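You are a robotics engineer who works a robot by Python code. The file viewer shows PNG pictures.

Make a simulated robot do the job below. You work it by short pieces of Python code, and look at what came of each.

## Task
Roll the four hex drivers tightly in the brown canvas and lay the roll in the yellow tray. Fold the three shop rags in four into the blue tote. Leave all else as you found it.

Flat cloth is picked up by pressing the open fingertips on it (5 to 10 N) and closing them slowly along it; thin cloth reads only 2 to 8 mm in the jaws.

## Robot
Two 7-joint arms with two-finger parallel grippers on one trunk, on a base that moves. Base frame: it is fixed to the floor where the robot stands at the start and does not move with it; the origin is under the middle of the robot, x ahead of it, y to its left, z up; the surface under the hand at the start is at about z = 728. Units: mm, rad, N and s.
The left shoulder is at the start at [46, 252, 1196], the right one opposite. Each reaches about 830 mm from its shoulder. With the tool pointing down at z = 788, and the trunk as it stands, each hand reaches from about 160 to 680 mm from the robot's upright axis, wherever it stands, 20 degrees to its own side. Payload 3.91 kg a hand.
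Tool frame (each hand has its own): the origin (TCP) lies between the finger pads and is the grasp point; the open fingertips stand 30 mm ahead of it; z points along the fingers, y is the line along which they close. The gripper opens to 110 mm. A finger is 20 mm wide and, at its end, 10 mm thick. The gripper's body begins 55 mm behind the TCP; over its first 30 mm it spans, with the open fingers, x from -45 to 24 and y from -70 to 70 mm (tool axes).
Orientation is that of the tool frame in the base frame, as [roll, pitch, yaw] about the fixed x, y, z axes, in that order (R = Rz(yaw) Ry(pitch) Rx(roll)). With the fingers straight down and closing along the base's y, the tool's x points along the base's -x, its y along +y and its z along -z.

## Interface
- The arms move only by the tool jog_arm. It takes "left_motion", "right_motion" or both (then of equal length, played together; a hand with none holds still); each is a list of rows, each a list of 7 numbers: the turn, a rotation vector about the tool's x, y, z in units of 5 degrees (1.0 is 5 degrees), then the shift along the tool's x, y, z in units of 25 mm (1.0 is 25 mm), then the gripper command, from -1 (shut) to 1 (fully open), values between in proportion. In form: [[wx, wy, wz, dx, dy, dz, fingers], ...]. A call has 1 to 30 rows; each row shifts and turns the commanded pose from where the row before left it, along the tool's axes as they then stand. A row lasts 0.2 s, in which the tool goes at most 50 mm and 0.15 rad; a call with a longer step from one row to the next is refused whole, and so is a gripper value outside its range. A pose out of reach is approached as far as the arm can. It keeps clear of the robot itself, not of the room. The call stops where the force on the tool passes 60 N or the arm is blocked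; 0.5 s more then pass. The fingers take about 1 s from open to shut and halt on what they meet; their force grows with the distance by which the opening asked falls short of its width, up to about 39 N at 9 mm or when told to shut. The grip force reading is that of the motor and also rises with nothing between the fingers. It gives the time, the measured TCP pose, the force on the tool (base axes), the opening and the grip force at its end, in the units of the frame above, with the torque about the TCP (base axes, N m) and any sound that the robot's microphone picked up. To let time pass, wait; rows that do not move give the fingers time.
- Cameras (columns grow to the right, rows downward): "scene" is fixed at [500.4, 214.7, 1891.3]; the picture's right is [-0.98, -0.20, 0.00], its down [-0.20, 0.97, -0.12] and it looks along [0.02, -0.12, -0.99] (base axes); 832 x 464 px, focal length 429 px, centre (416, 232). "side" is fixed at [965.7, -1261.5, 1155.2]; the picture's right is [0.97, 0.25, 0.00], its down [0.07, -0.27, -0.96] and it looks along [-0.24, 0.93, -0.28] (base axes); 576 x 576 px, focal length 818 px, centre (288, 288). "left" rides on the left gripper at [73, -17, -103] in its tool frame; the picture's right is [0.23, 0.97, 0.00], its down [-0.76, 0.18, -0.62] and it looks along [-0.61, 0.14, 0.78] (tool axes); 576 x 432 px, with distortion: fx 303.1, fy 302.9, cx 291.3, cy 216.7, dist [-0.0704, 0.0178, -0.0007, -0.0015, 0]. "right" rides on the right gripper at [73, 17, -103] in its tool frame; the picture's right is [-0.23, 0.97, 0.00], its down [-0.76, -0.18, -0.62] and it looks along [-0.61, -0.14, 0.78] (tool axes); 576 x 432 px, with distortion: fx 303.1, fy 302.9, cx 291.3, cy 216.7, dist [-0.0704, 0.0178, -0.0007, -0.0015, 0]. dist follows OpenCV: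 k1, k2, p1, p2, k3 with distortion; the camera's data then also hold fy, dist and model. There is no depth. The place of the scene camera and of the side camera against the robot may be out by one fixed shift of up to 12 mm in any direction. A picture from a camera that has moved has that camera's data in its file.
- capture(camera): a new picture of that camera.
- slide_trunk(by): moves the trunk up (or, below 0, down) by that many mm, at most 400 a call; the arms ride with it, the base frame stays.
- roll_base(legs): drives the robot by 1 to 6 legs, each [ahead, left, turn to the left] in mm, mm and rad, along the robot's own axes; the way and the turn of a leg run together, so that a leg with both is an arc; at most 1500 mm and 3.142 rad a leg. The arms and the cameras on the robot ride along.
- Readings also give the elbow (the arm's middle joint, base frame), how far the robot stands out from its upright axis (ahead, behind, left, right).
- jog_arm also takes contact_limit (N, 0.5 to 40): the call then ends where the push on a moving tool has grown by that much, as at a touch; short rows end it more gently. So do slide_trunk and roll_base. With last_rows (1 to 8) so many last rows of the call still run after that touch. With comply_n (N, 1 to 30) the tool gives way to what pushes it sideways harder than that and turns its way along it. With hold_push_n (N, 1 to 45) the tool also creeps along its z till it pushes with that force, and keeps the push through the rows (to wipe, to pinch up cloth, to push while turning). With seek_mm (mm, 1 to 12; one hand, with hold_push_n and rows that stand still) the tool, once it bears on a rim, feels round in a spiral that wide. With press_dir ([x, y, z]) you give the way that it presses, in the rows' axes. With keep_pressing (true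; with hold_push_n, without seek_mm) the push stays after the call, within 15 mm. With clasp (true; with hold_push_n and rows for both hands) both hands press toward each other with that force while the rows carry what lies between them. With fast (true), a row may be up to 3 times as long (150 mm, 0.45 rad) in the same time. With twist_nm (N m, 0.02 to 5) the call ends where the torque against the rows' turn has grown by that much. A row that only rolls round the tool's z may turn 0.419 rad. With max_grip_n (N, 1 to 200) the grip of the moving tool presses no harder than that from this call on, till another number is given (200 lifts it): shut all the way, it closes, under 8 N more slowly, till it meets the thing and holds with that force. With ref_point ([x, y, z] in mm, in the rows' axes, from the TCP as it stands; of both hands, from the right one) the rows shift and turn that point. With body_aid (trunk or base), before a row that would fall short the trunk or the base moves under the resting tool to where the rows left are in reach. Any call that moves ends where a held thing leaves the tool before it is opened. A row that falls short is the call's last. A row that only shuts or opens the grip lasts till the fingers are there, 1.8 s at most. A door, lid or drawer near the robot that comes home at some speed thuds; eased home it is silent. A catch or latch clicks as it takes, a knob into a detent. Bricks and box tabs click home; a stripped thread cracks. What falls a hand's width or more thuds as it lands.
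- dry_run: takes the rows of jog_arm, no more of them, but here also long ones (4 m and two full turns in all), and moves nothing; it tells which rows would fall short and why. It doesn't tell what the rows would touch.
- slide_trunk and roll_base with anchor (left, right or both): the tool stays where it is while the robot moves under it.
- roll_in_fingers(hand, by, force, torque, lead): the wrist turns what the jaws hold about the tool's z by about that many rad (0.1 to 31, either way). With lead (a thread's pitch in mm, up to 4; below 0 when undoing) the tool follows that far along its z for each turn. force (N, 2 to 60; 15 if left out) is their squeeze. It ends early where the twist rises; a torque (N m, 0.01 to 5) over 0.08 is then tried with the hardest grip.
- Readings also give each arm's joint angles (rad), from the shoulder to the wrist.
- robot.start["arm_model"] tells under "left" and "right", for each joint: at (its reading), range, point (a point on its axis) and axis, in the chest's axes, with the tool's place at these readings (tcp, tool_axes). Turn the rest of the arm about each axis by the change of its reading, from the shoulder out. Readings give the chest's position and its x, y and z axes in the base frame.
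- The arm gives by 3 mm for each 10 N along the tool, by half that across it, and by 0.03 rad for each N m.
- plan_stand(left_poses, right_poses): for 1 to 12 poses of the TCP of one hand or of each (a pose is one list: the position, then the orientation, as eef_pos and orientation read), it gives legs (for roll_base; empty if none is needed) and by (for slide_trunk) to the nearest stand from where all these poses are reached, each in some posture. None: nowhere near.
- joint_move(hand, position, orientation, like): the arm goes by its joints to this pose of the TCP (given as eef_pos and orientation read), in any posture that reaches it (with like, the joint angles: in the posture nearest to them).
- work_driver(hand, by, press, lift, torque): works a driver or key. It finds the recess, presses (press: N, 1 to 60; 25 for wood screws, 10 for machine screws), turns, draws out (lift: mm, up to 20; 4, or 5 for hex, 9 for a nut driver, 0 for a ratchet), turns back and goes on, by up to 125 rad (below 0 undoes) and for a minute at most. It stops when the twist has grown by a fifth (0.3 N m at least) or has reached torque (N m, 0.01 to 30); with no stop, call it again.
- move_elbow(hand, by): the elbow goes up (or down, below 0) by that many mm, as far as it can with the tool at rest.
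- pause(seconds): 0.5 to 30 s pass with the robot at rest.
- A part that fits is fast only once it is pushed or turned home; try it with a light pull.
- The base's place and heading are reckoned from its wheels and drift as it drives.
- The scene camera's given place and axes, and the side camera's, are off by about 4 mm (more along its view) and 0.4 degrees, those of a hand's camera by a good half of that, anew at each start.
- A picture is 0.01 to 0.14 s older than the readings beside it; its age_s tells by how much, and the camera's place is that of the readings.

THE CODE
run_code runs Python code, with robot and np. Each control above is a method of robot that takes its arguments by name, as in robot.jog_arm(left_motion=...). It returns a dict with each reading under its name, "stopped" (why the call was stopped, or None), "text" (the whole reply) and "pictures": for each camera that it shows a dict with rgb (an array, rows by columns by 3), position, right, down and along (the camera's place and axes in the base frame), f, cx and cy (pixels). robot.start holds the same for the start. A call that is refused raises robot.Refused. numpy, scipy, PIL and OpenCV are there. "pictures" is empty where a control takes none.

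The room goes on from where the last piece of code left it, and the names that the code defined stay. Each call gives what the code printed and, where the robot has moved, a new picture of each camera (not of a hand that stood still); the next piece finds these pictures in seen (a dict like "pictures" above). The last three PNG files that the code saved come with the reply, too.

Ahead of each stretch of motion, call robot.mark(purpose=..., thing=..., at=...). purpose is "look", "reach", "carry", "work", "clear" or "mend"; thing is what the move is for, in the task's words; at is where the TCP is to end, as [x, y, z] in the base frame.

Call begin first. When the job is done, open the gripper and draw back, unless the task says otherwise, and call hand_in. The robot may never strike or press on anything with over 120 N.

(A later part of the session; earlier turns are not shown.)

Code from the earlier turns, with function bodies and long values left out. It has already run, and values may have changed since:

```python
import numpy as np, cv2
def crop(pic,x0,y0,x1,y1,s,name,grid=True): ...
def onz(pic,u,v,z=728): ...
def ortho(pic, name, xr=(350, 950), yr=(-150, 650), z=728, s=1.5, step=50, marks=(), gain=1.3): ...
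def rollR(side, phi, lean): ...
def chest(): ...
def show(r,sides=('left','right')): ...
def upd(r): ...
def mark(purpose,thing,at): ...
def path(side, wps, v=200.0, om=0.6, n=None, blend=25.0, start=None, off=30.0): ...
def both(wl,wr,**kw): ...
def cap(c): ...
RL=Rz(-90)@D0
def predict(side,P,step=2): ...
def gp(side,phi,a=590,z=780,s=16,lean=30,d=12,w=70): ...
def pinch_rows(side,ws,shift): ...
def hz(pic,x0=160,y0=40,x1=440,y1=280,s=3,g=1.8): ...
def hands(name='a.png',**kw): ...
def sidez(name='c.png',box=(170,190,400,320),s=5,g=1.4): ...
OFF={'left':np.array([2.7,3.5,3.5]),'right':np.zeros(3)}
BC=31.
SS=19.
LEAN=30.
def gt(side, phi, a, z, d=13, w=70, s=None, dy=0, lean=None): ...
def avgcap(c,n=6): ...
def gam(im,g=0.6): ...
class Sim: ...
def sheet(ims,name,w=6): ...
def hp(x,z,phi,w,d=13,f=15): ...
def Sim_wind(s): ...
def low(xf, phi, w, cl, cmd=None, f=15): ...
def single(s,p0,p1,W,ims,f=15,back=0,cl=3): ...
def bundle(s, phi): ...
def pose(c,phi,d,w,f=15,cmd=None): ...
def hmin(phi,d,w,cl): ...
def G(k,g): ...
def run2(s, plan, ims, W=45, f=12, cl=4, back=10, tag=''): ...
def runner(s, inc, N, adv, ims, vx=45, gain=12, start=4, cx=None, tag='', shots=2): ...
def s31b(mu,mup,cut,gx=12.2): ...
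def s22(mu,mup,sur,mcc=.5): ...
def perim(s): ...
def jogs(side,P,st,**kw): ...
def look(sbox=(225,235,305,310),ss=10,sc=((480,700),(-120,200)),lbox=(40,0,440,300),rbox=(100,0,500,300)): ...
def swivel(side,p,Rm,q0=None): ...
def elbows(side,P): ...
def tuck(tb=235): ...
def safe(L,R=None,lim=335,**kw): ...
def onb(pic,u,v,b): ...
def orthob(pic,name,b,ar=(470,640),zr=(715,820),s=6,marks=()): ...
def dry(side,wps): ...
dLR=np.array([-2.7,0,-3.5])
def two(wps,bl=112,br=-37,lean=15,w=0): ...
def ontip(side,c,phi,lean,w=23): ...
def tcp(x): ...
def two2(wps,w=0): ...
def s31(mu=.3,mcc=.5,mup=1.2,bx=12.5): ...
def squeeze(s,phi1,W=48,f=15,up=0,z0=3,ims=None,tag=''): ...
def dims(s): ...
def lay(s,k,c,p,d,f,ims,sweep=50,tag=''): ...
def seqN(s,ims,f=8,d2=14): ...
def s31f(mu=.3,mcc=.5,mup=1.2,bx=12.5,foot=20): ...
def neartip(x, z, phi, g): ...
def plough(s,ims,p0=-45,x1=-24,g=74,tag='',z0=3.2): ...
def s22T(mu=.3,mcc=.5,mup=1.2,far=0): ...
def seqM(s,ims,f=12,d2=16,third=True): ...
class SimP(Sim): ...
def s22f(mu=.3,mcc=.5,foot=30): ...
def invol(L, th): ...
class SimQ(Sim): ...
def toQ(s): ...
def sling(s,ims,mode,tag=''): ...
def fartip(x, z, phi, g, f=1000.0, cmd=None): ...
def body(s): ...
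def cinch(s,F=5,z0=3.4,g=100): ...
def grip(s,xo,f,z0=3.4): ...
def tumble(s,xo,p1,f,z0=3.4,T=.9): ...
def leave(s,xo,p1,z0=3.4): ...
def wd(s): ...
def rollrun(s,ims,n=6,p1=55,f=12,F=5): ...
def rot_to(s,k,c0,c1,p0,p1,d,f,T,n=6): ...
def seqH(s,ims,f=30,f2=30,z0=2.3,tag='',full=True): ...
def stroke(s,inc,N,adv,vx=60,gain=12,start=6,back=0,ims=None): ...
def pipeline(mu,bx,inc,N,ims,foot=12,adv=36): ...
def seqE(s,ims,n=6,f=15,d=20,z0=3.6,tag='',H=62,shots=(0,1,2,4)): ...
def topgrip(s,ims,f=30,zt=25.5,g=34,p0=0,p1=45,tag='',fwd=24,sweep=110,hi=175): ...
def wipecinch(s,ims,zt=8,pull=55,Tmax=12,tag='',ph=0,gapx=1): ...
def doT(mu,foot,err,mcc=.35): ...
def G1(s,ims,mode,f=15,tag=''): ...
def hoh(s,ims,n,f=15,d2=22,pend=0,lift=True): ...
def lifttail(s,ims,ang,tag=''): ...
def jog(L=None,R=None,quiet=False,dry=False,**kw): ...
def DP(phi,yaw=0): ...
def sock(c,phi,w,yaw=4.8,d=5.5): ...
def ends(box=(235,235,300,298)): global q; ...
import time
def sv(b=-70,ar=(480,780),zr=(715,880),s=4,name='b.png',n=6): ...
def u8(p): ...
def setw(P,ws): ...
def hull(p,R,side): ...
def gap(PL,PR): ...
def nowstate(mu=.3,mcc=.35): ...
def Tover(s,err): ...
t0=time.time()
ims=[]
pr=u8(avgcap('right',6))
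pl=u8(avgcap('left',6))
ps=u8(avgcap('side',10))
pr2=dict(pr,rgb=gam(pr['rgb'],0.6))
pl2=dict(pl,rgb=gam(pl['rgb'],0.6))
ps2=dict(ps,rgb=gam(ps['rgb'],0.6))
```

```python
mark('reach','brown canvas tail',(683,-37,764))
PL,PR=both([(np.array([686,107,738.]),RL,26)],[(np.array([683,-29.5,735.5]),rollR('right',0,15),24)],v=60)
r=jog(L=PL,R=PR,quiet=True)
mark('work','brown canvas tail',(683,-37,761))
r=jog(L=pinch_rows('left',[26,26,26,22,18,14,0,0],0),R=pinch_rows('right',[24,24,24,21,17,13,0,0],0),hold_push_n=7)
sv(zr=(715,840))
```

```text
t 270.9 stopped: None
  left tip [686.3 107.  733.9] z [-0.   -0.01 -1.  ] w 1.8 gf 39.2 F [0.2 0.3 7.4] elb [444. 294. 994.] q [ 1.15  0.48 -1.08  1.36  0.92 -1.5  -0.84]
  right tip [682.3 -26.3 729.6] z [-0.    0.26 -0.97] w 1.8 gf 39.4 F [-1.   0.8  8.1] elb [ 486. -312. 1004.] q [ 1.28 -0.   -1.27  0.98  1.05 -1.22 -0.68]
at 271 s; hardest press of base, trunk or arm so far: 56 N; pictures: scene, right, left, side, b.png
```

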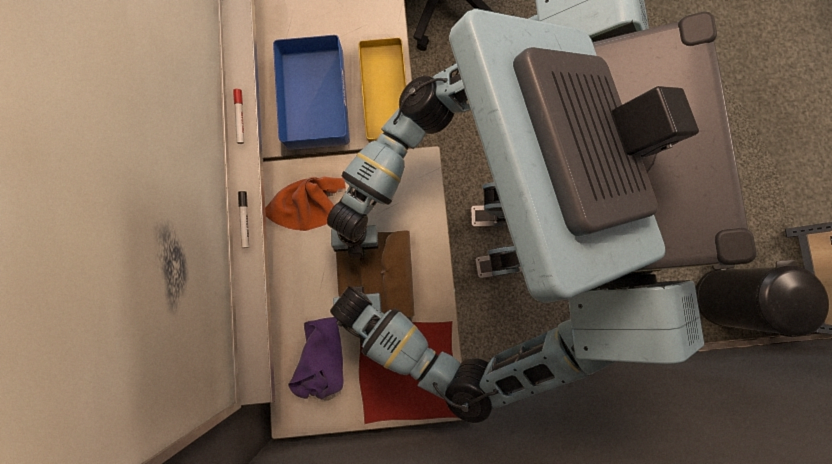

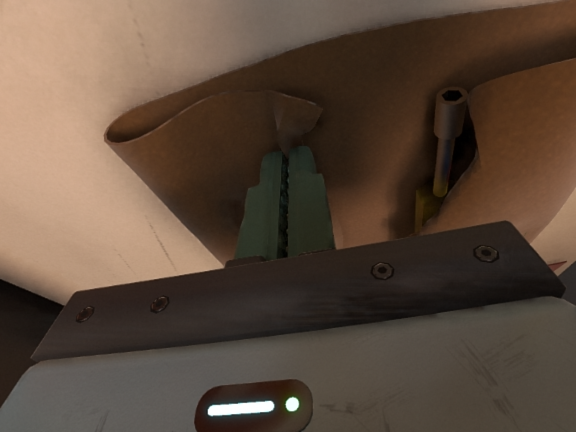

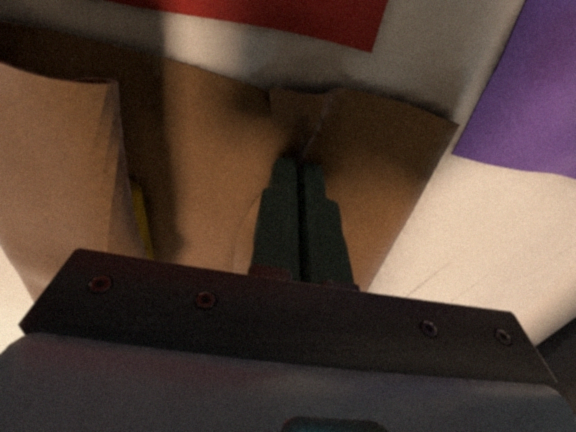

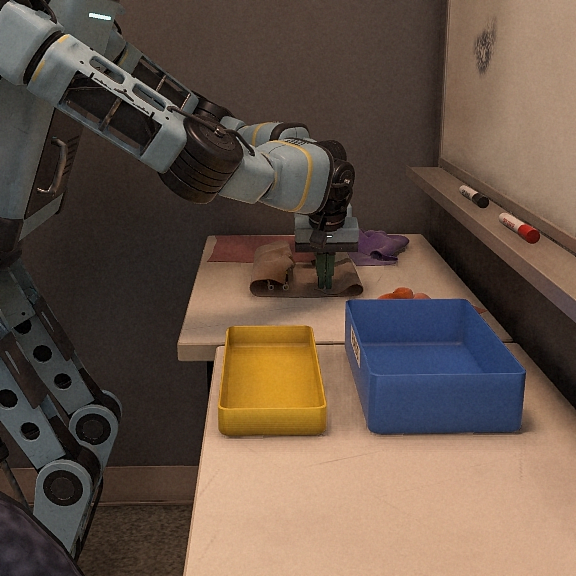

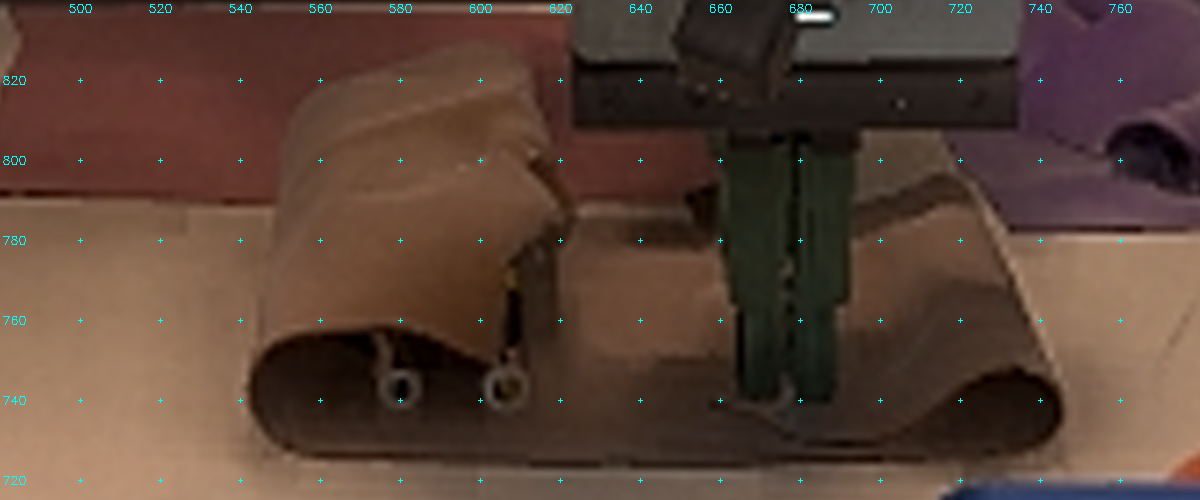

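```python
wp=[(686,775,0,107,15,0),(668,860,0,107,15,0),(625,922,0,107,15,0)]
wl,wr=two2(wp)
wr=[(p+np.array([0,3,0]),R,w_) for p,R,w_ in wr]
PL,PR=both(wl,wr,v=130,blend=25)
print(len(PL),elbows('left',PL).round()[::2],gap(PL,PR))
r=jog(L=PL,R=PR,dry=True)
wp2=[(590,934,0,107,15,0),(535,915,0,107,15,0),(493,878,0,107,15,0),(470,840,0,107,15,0),(464,800,0,107,15,0),(472,765,0,107,15,0),(481,742,0,107,15,0)]
wl2,wr2=two2(wp+wp2)
PL2,PR2=both(wl2,wr2,v=130,blend=25)
print(len(PL2),elbows('left',PL2).round()[::2])
r=jog(L=PL2,R=PR2,dry=True)
```

```text
9 [[ 444.  297.  998.]
 [ 449.  310. 1013.]
 [ 452.  321. 1027.]
 [ 450.  334. 1039.]
 [ 449.  342. 1046.]] [67. 67. 67. 67. 67. 67. 67. 67. 67.]
dry 9 every row is in reach
21 [[ 444.  297.  998.]
 [ 449.  309. 1013.]
 [ 452.  321. 1027.]
 [ 451.  333. 1038.]
 [ 446.  346. 1045.]
 [ 429.  361. 1040.]
 [ 406.  374. 1027.]
 [ 380.  385. 1014.]
 [ 356.  391. 1002.]
 [ 343.  389.  990.]
 [ 341.  381.  981.]]
dry 21 every row is in reach
at 271 s; hardest press of base, trunk or arm so far: 56 N; pictures: scene, side
```

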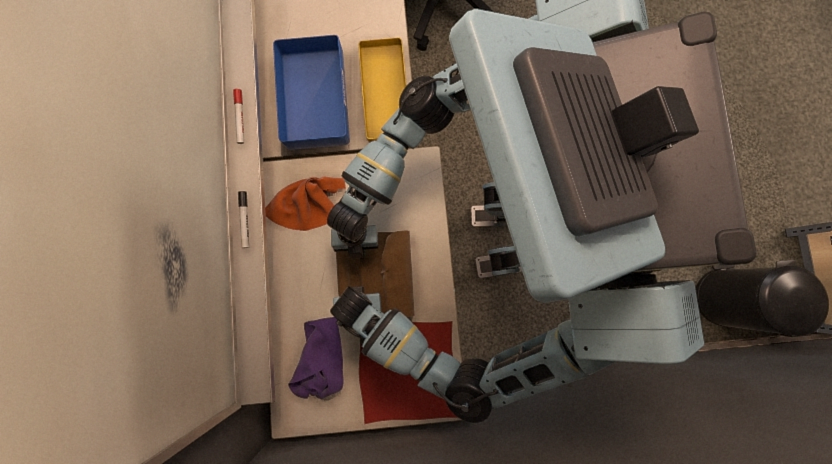

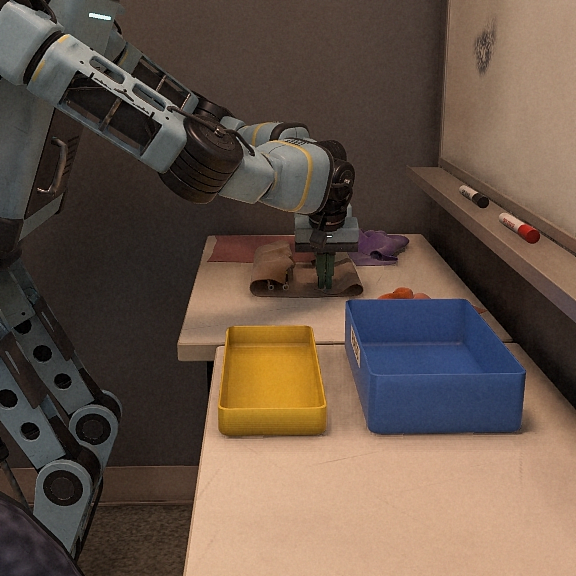

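```python
mark('work','brown canvas tail over the drivers',(622,-34,948))
r=jog(L=PL,R=PR)
sv(ar=(480,720),zr=(715,960))
```

```text
t 273.2 stopped: None
  left tip [624.9 106.5 917.7] z [-0.  0. -1.] w 1.8 gf 39.4 F [ 0.1  0.3 -0.3] elb [ 458.  359. 1080.] q [ 1.44  0.71 -1.13  1.91  1.26 -1.79 -0.49]
  right tip [622.5 -27.4 914.9] z [ 0.    0.26 -0.97] w 1.8 gf 39.4 F [-0.5  0.4 -0.4] elb [ 515. -363. 1050.] q [ 1.44  0.14 -1.17  1.61  1.15 -1.62 -0.27]
at 275 s; hardest press of base, trunk or arm so far: 56 N; pictures: scene, right, left, side, b.png
```

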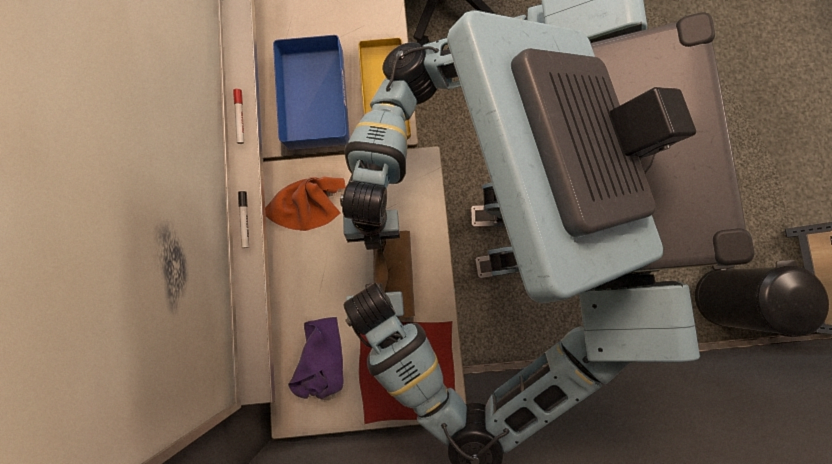

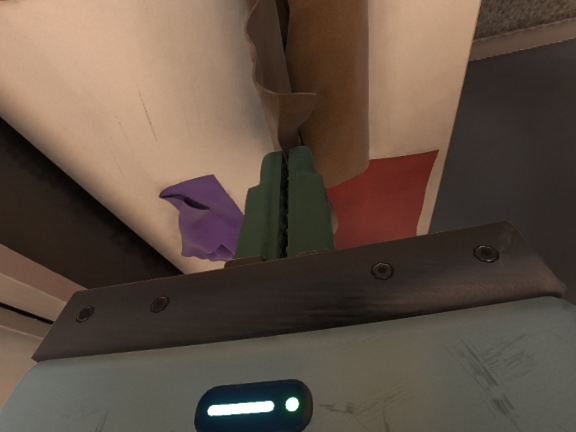

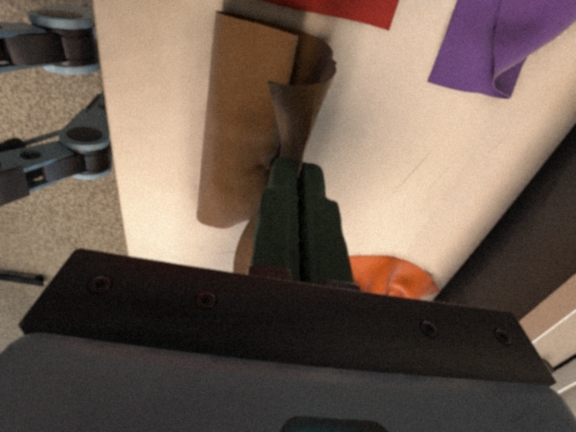

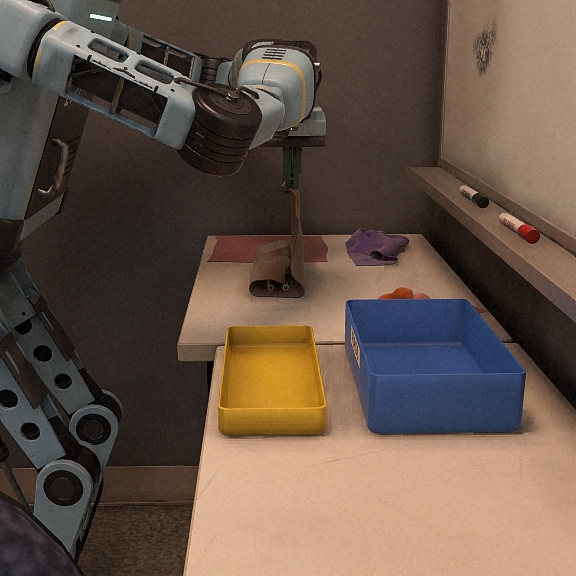

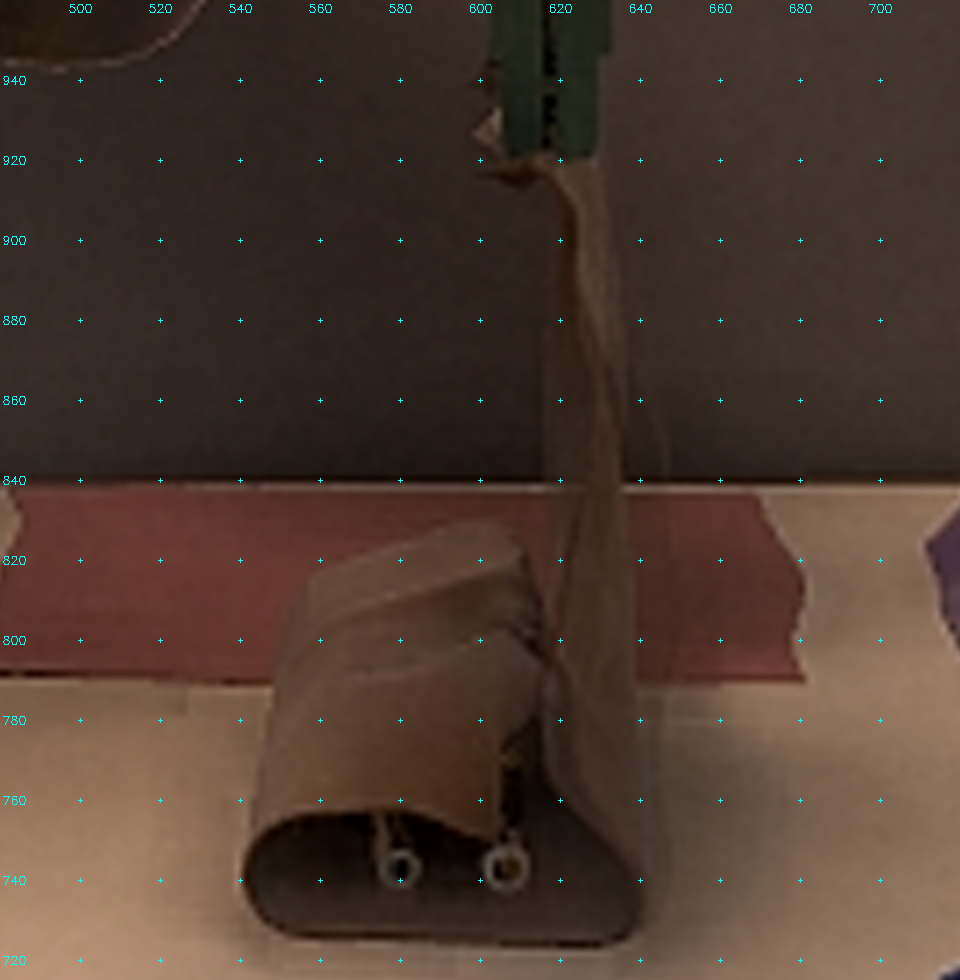

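```python
mark('work','brown canvas tail over the drivers',(625,107,948))
r=upd(robot.move_elbow(hand='left',by=-75)); show(r,['left'])
wp2=[(600,934,0,107,15,0),(538,915,0,107,15,0),(496,880,0,107,15,0),(473,843,0,107,15,0),(466,803,0,107,15,0),(473,768,0,107,15,0),(481,744,0,107,15,0)]
wl2,wr2=two2(wp2)
PL2,PR2=both(wl2,wr2,v=110,blend=20)
print(len(PL2),elbows('left',PL2).round())
```

```text
t 276.1 stopped: None
  left tip [625.6 107.1 918.5] z [-0.  0. -1.] w 1.8 gf 39.1 F [ 0.6  0.9 -0.4] elb [ 447.  333. 1028.] q [ 1.23  0.61 -0.84  1.91  1.1  -1.98 -0.58]
15 [[ 446.  339. 1034.]
 [ 442.  349. 1039.]
 [ 434.  356. 1036.]
 [ 424.  362. 1031.]
 [ 414.  368. 1026.]
 [ 403.  374. 1021.]
 [ 392.  378. 1015.]
 [ 381.  383. 1010.]
 [ 370.  386. 1004.]
 [ 360.  389.  999.]
 [ 351.  390.  994.]
 [ 345.  389.  990.]
 [ 342.  387.  985.]
 [ 340.  383.  980.]
 [ 339.  381.  977.]]
at 277 s; hardest press of base, trunk or arm so far: 56 N; pictures: scene, side
```

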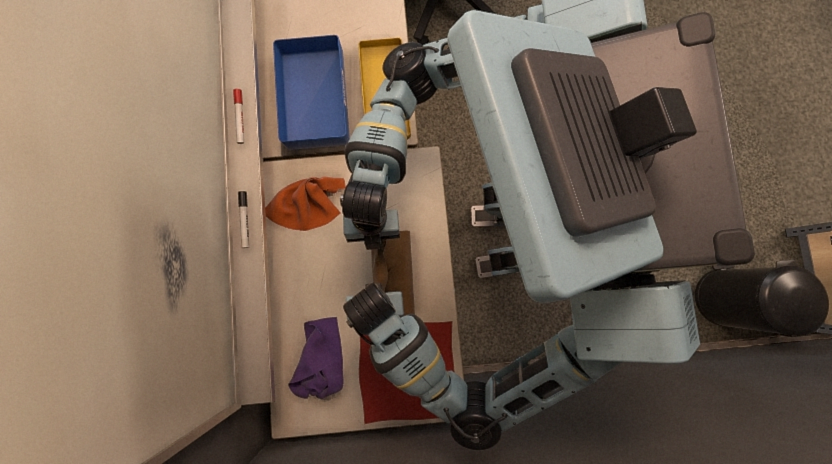

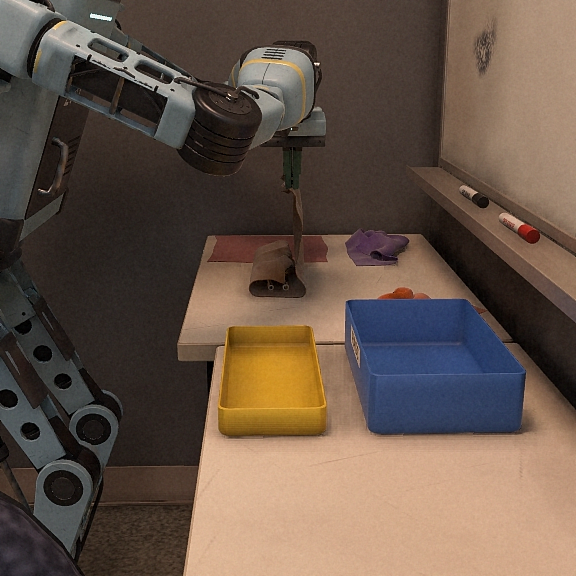

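```python
print([j['range'] for j in robot.start['arm_model']['left']['joints']] if 'joints' in robot.start['arm_model']['left'] else robot.start['arm_model']['left'].keys())
base=[(600,934),(538,915),(496,880),(473,843),(466,803),(473,768),(481,744)]
for phis,leans in (([0,5,12,18,22,22,22],[0]*7),([0]*7,[-4,-8,-10,-10,-10,-10,-10]),([0,5,12,18,20,20,20],[-2,-5,-7,-8,-8,-8,-8]),([0,8,18,26,30,30,30],[0]*7)):
    wl=[(np.array([a,107,z]),rollR('left',ph,ln),0) for (a,z),ph,ln in zip(base,phis,leans)]
    P=path('left',wl,v=110,blend=20)
    E=elbows('left',P);print(phis,leans,E[:,1].round())
```

```text
dict_keys(['at', 'range', 'point', 'axis', 'slides', 'tcp', 'tool_axes'])
[0, 5, 12, 18, 22, 22, 22] [0, 0, 0, 0, 0, 0, 0] [339. 349. 355. 361. 365. 367. 369. 370. 370. 369. 366. 363. 359. 354.
 351.]
[0, 0, 0, 0, 0, 0, 0] [-4, -8, -10, -10, -10, -10, -10] [339. 348. 354. 358. 361. 363. 364. 365. 368. 369. 370. 369. 367. 364.
 362.]
[0, 5, 12, 18, 20, 20, 20] [-2, -5, -7, -8, -8, -8, -8] [339. 348. 354. 358. 361. 362. 362. 361. 359. 357. 356. 354. 350. 345.
 342.]
[0, 8, 18, 26, 30, 30, 30] [0, 0, 0, 0, 0, 0, 0] [339. 349. 355. 360. 363. 364. 365. 365. 363. 360. 357. 353. 348. 342.
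 339.]
at 277 s; hardest press of base, trunk or arm so far: 56 N; pictures: none, as the robot has not moved
```

```python
pc=cap('scene')
for uv in ((422,45),(440,5),(490,12),(716,25),(700,12),(748,250),(475,210)): print(uv,np.round(onz(pc,*uv,z=30)),np.round(onz(pc,*uv,z=250)))
print(robot.start['arm_model']['left']['range'],robot.start['arm_model']['right']['range'])
print(OFF,BC,SS,LEAN,dLR)
```

```text
(422, 45) [  425. -1021.    30.] [ 439. -892.  250.]
(440, 5) [  325. -1212.    30.] [  351. -1061.   250.]
(490, 12) [   96. -1159.    30.] [  149. -1013.   250.]
(716, 25) [ -943. -1010.    30.] [-767. -883.  250.]
(700, 12) [ -879. -1080.    30.] [-711. -945.  250.]
(748, 250) [-910.   37.   30.] [-738.   40.  250.]
(475, 210) [ 256. -233.   30.] [ 289. -198.  250.]
[[-1.15192, 2.96706], [-0.40143, 2.56563], [-2.56563, 2.56563], [0.03491, 2.51327], [-2.86234, 2.86234], [-2.00713, 2.00713], [-3.00197, 3.00197]] [[-1.15192, 2.96706], [-0.40143, 2.56563], [-2.56563, 2.56563], [0.03491, 2.51327], [-2.86234, 2.86234], [-2.00713, 2.00713], [-3.00197, 3.00197]]
{'left': array([2.7, 3.5, 3.5]), 'right': array([0., 0., 0.])} 31.0 19.0 30.0 [-2.7  0.  -3.5]
at 277 s; hardest press of base, trunk or arm so far: 56 N; pictures: none, as the robot has not moved
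```

```python
mark('work','brown canvas tail over the drivers',(622,-35,944))
r=upd(robot.roll_base(legs=[[0,-60,0]],anchor='both')); show(r)
print(r['robot x, y, heading'],chest()[0])
sv(ar=(480,720),zr=(715,960))
```

```text
t 278.6 stopped: None
  left tip [625.6 109.8 918.4] z [-0.  0. -1.] w 1.8 gf 39.2 F [ 0.2  0.4 -0.1] elb [ 418.  316. 1040.] q [ 1.19  0.76 -0.78  1.92  1.14 -1.94 -0.69]
  right tip [623.3 -24.7 915. ] z [ 0.    0.26 -0.97] w 1.8 gf 38.6 F [-0.5  0.7  0.1] elb [ 518. -364. 1059.] q [ 1.47 -0.03 -1.2   1.43  1.11 -1.59 -0.26]
[201.8, -98.2, 0.28] [ 195.58376874 -148.35730318 1202.5       ]
at 280 s; hardest press of base, trunk or arm so far: 56 N; pictures: scene, side, b.png
```

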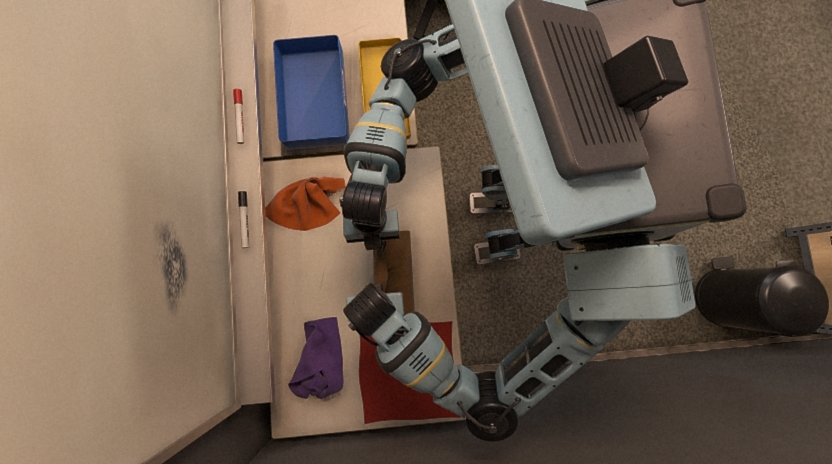

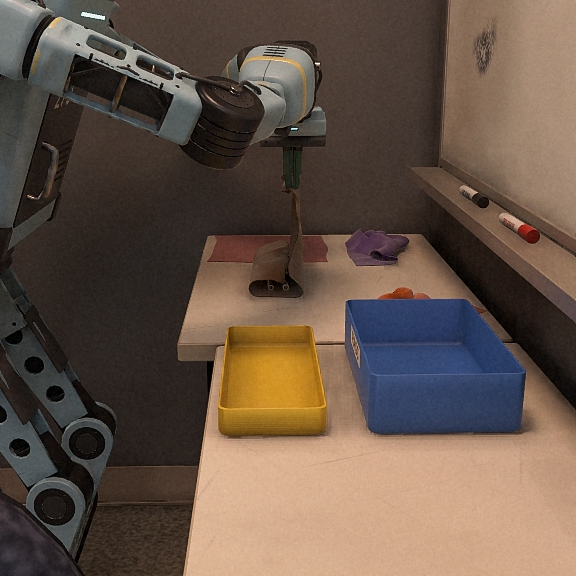

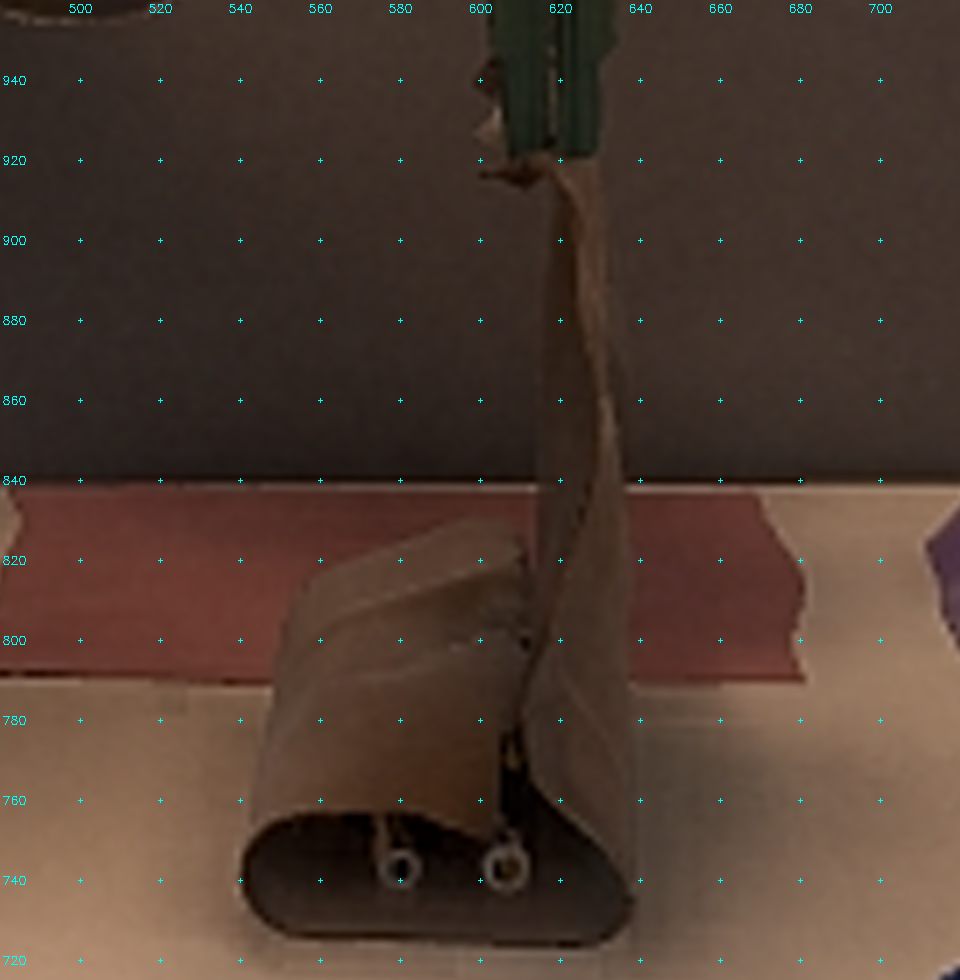

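```python
def T2(pts):
    wl=[(np.array([a,108.,z]),rollR('left',ph,0),0) for a,z,ph in pts]
    wr=[(np.array([a-2.7,-26.5,z-3.5]),rollR('right',0,15),0) for a,z,ph in pts]
    return wl,wr
allp=[(600,932,0),(540,914,3),(499,879,8),(476,843,12),(468,803,15),(474,768,15),(482,744,15)]
PLa,PRa=both(*T2(allp),v=110,blend=20); print(elbows('left',PLa)[:,1].round(),gap(PLa,PRa))
PL,PR=both(*T2(allp[:3]),v=100,blend=20)
mark('work','brown canvas tail over the drivers',(496,-34,905))
r=jog(L=PL,R=PR)
sv(ar=(450,690),zr=(715,930))
```

```text
[320. 327. 332. 339. 344. 348. 351. 353. 354. 353. 350. 347. 343. 337.
 334.] [68. 68. 68. 68. 68. 69. 69. 68. 68. 68. 68. 68. 68. 68. 68.]
t 281.8 stopped: None
  left tip [498.7 107.4 879. ] z [-0.14  0.   -0.99] w 1.8 gf 39.0 F [ 0.3  0.7 -0.1] elb [ 370.  370. 1072.] q [ 1.18  1.01 -1.06  2.25  1.32 -1.75 -0.44]
  right tip [496.8 -27.4 875.3] z [ 0.    0.26 -0.97] w 1.8 gf 38.6 F [-0.1  0.7  0.2] elb [ 490. -382. 1007.] q [ 1.3   0.03 -1.34  1.83  0.97 -1.63  0.05]
at 286 s; hardest press of base, trunk or arm so far: 56 N; pictures: scene, right, left, side, b.png
```

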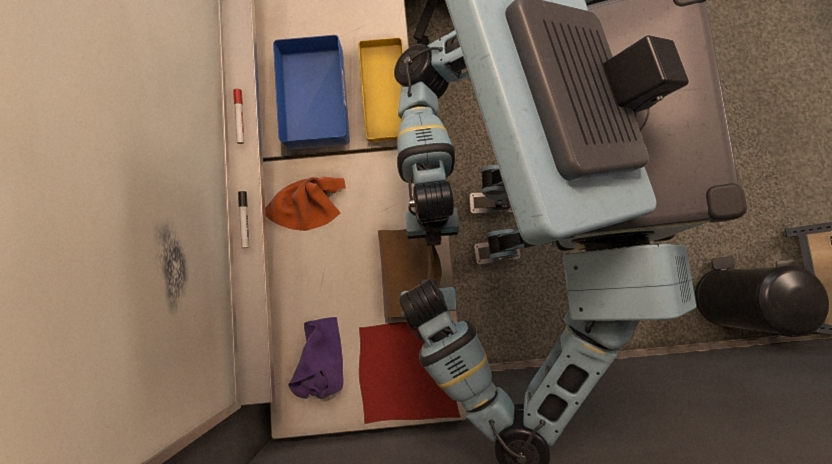

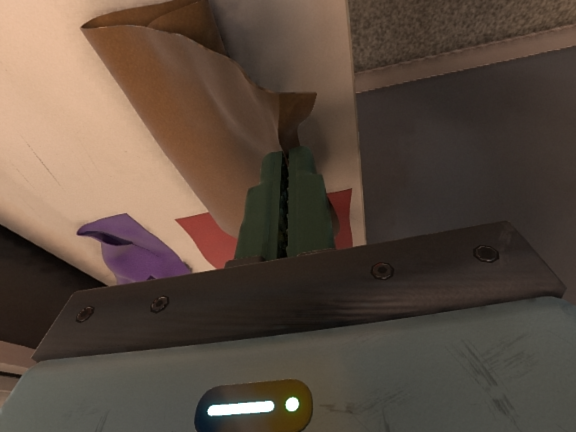

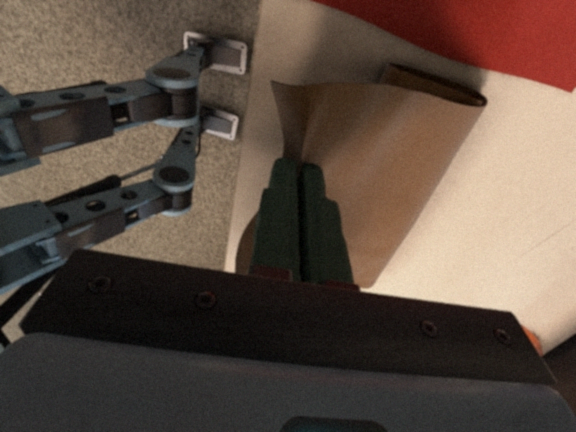

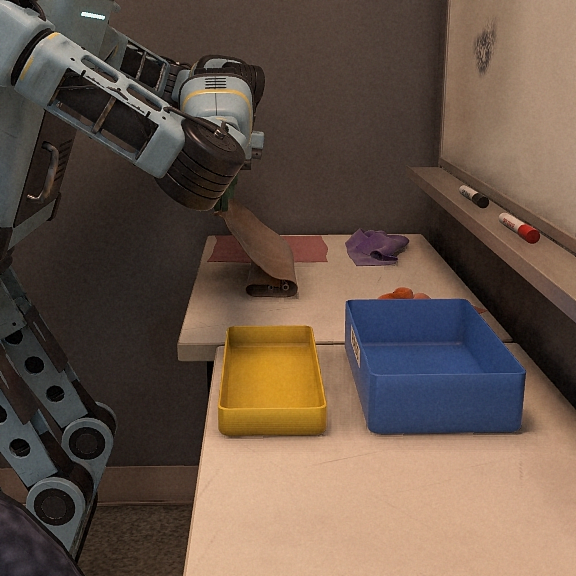

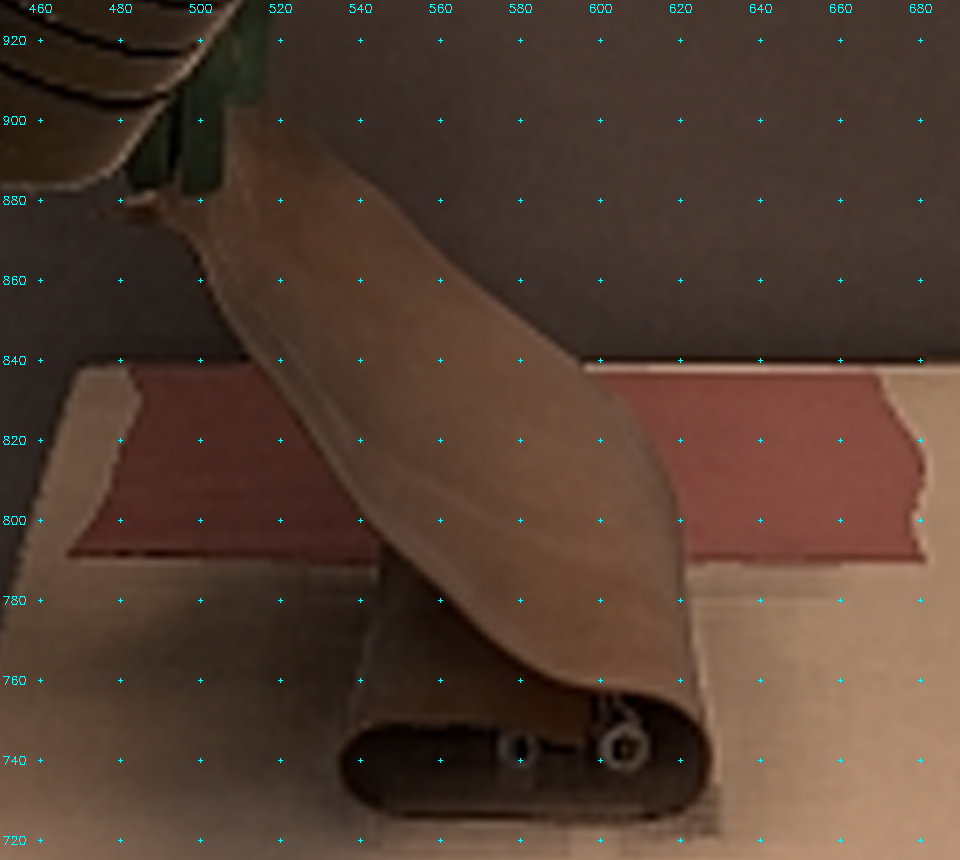

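```python
import copy
def Tlay(s,err=-12):
    i=105;L=s.x[i].real-19
    pts=[invol(L-14,np.radians(a)) for a in (15,30,50,70)]+[invol(L+err,np.radians(a)) for a in (90,105,120,135,150,165)]
    e=pts[-1]; pts+=[complex(e.real+4,35),complex(e.real+18,5)]
    s.pull(i,pts,v=300); s.go(.1); s.pin=None; s.go(.3)
def neartip_path(s,xn0,z0,xf0,zf0,xn1,z1,xf1,zf1,f,n=12,T=.8):
    for m in range(1,n+1):
        u=m/n;N=complex(xn0+(xn1-xn0)*u,z0+(z1-z0)*u);F=complex(xf0+(xf1-xf0)*u,zf0+(zf1-zf0)*u)
        d=F-N;ph=-np.degrees(np.angle(d));c=(F+N)/2
        s.go(T/n,A=(c.real,c.imag,ph,abs(d),f))
    return c,ph
def G1s(s,ims,rise,f=15,zf=3.4):
    s.Hv[:]=0;x=s.c.real.mean()
    xn=x-58;xf=x+46;g=xf-xn
    s.H[0,:6]=((xn+xf)/2,70,0,g,g,f);s.go(.4,A=((xn+xf)/2,3.4,0,g,f))
    ph1=np.arcsin(rise/60)
    zf1=3.4+10*np.sin(ph1)
    c,ph=neartip_path(s,xn,3.4,xf,3.4,x-33-0.1*rise,zf1+rise,x+27-0.25*rise,zf1,f)
    s.go(.4,A=(c.real,c.imag,ph,0,f));ims.append(s.img(c.real,f'G1 r{rise}'))
    return c,ph
def hoh2(s,ims,c,ph,n,f=15,d2=22,pend=20,d=20):
    c0=c+1j*np.exp(-1j*np.radians(ph))*d;x=c0.real;c1=complex(x,66)
    s.go(.3,A=pose(c0+15j,ph,d,0,f));rot_to(s,0,c0+15j,c1,ph,45,d,f,.4);c=c1;dj=d
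    for i in range(1,n):
        k=i%2;j=1-k;wo=84
        cc=s.c.mean()
        s.H[k,:6]=(*pose(cc,-45,-45,wo)[:3],wo,wo,f);s.Hv[:]=0;s.go(.35,**G(k,pose(cc,-45,d2,wo,f)));s.go(.45,**G(k,pose(cc,-45,d2,0,f)))
        w=s.H[j,3]+14;s.go(.2,**G(j,pose(c,45,dj,w,f)));s.go(.3,**G(j,pose(c,45,-45,w,f)));s.H[j,0]=1000;dj=d2
        p1=45 if i<n-1 else pend;c=complex(x,66);rot_to(s,k,cc,c,-45,p1,d2,f,.7 if p1==45 else .5)
        if i==1: ims.append(s.img(x,'turn2'))
    s.go(.3,**G(k,pose(c+25j,pend,d2,0,f)));s.go(.4)
    end=91-s.x[-1].imag-26;cz=complex(x-15-1.3*max(end,0),max(91-(s.c.imag.min()-16.5),hmin(pend,d2,s.H[k,3]+10,2)))
    s.go(.4,**G(k,pose(complex(x,min(91,91-s.x[-1].imag+10)),pend,d2,0,f)));s.go(.8,**G(k,pose(cz,pend,d2,0,f)));w=s.H[k,3]+14
    s.go(.3,**G(k,pose(cz,pend,d2,w,f)));s.go(.3,**G(k,pose(cz,pend,-50,w,f)));s.H[k,0]=1000;s.go(.3);ims.append(s.img(s.c.real.mean(),dims(s)))
t0=time.time();ims=[];S0={}
for mu,mcc in ((.3,.35),(.15,.2)):
    s=nowstate(mu,mcc);Tlay(s);S0[mu]=s;ims.append(s.img(-10,'T'))
    for rise in (0,12,24):
        q=copy.deepcopy(s);c,ph=G1s(q,ims,rise);hoh2(q,ims,c,ph,2)
        print(mu,rise,dims(q),round(time.time()-t0))
sheet(ims,'a.png',5)
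```

```text
0.3 0 77x51 P210 21
0.3 12 82x47 P212 34
0.3 24 106x141 P390 52
0.15 0 82x49 P217 67
0.15 12 93x123 P362 78
0.15 24 99x146 P396 89
at 286 s; hardest press of base, trunk or arm so far: 56 N; pictures: a.png
```

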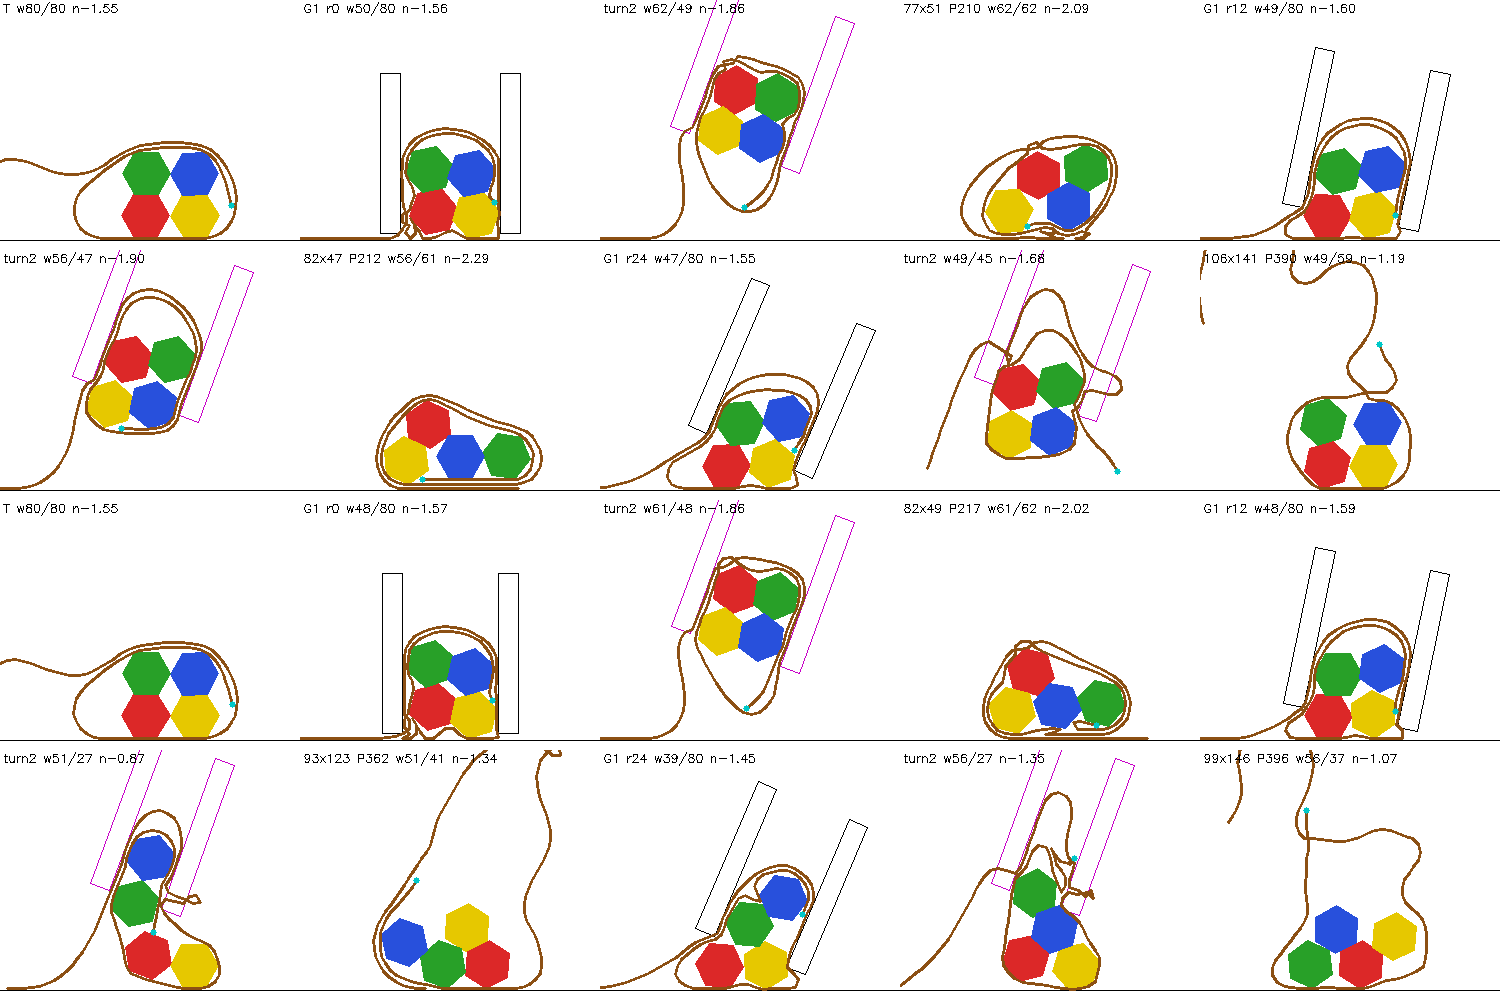

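```python
mark('work','brown canvas tail over the drivers',(479,-34,770))
r=upd(robot.move_elbow(hand='left',by=-70)); show(r,['left'])
PL,PR=both(*T2([(477,843,12),(469,803,15),(474,768,15),(482,746,15)]),v=90,blend=15)
print(elbows('left',PL)[:,1].round())
r=jog(L=PL,R=PR)
sv(ar=(430,690),zr=(715,850))
pc=u8(avgcap('scene',6)); ortho(pc,'a.png',xr=(430,700),yr=(-130,210),z=745,s=3,step=20,gain=1.6)
```

```text
t 288.2 stopped: None
  left tip [498.9 107.4 879.3] z [-0.14 -0.   -0.99] w 1.8 gf 39.4 F [ 0.5  0.5 -0.1] elb [ 349.  341. 1005.] q [ 0.87  0.85 -0.67  2.25  1.19 -2.   -0.52]
[343. 344. 344. 342. 340. 337. 334. 329. 327.]
t 290.5 stopped: None
  left tip [482.2 108.  746.1] z [-0.25  0.   -0.97] w 1.8 gf 39.3 F [ 0.5  0.8 -0.1] elb [338. 339. 995.] q [ 0.83  0.86 -0.99  1.98  1.06 -1.67 -0.64]
  right tip [478.6 -26.4 742.3] z [ 0.    0.26 -0.97] w 1.8 gf 38.9 F [-0.5  0.8  0.1] elb [ 447. -391.  958.] q [ 1.12  0.06 -1.51  1.65  0.78 -1.37 -0.02]
at 290 s; hardest press of base, trunk or arm so far: 56 N; pictures: scene, right, left, side, b.png, a.png
```

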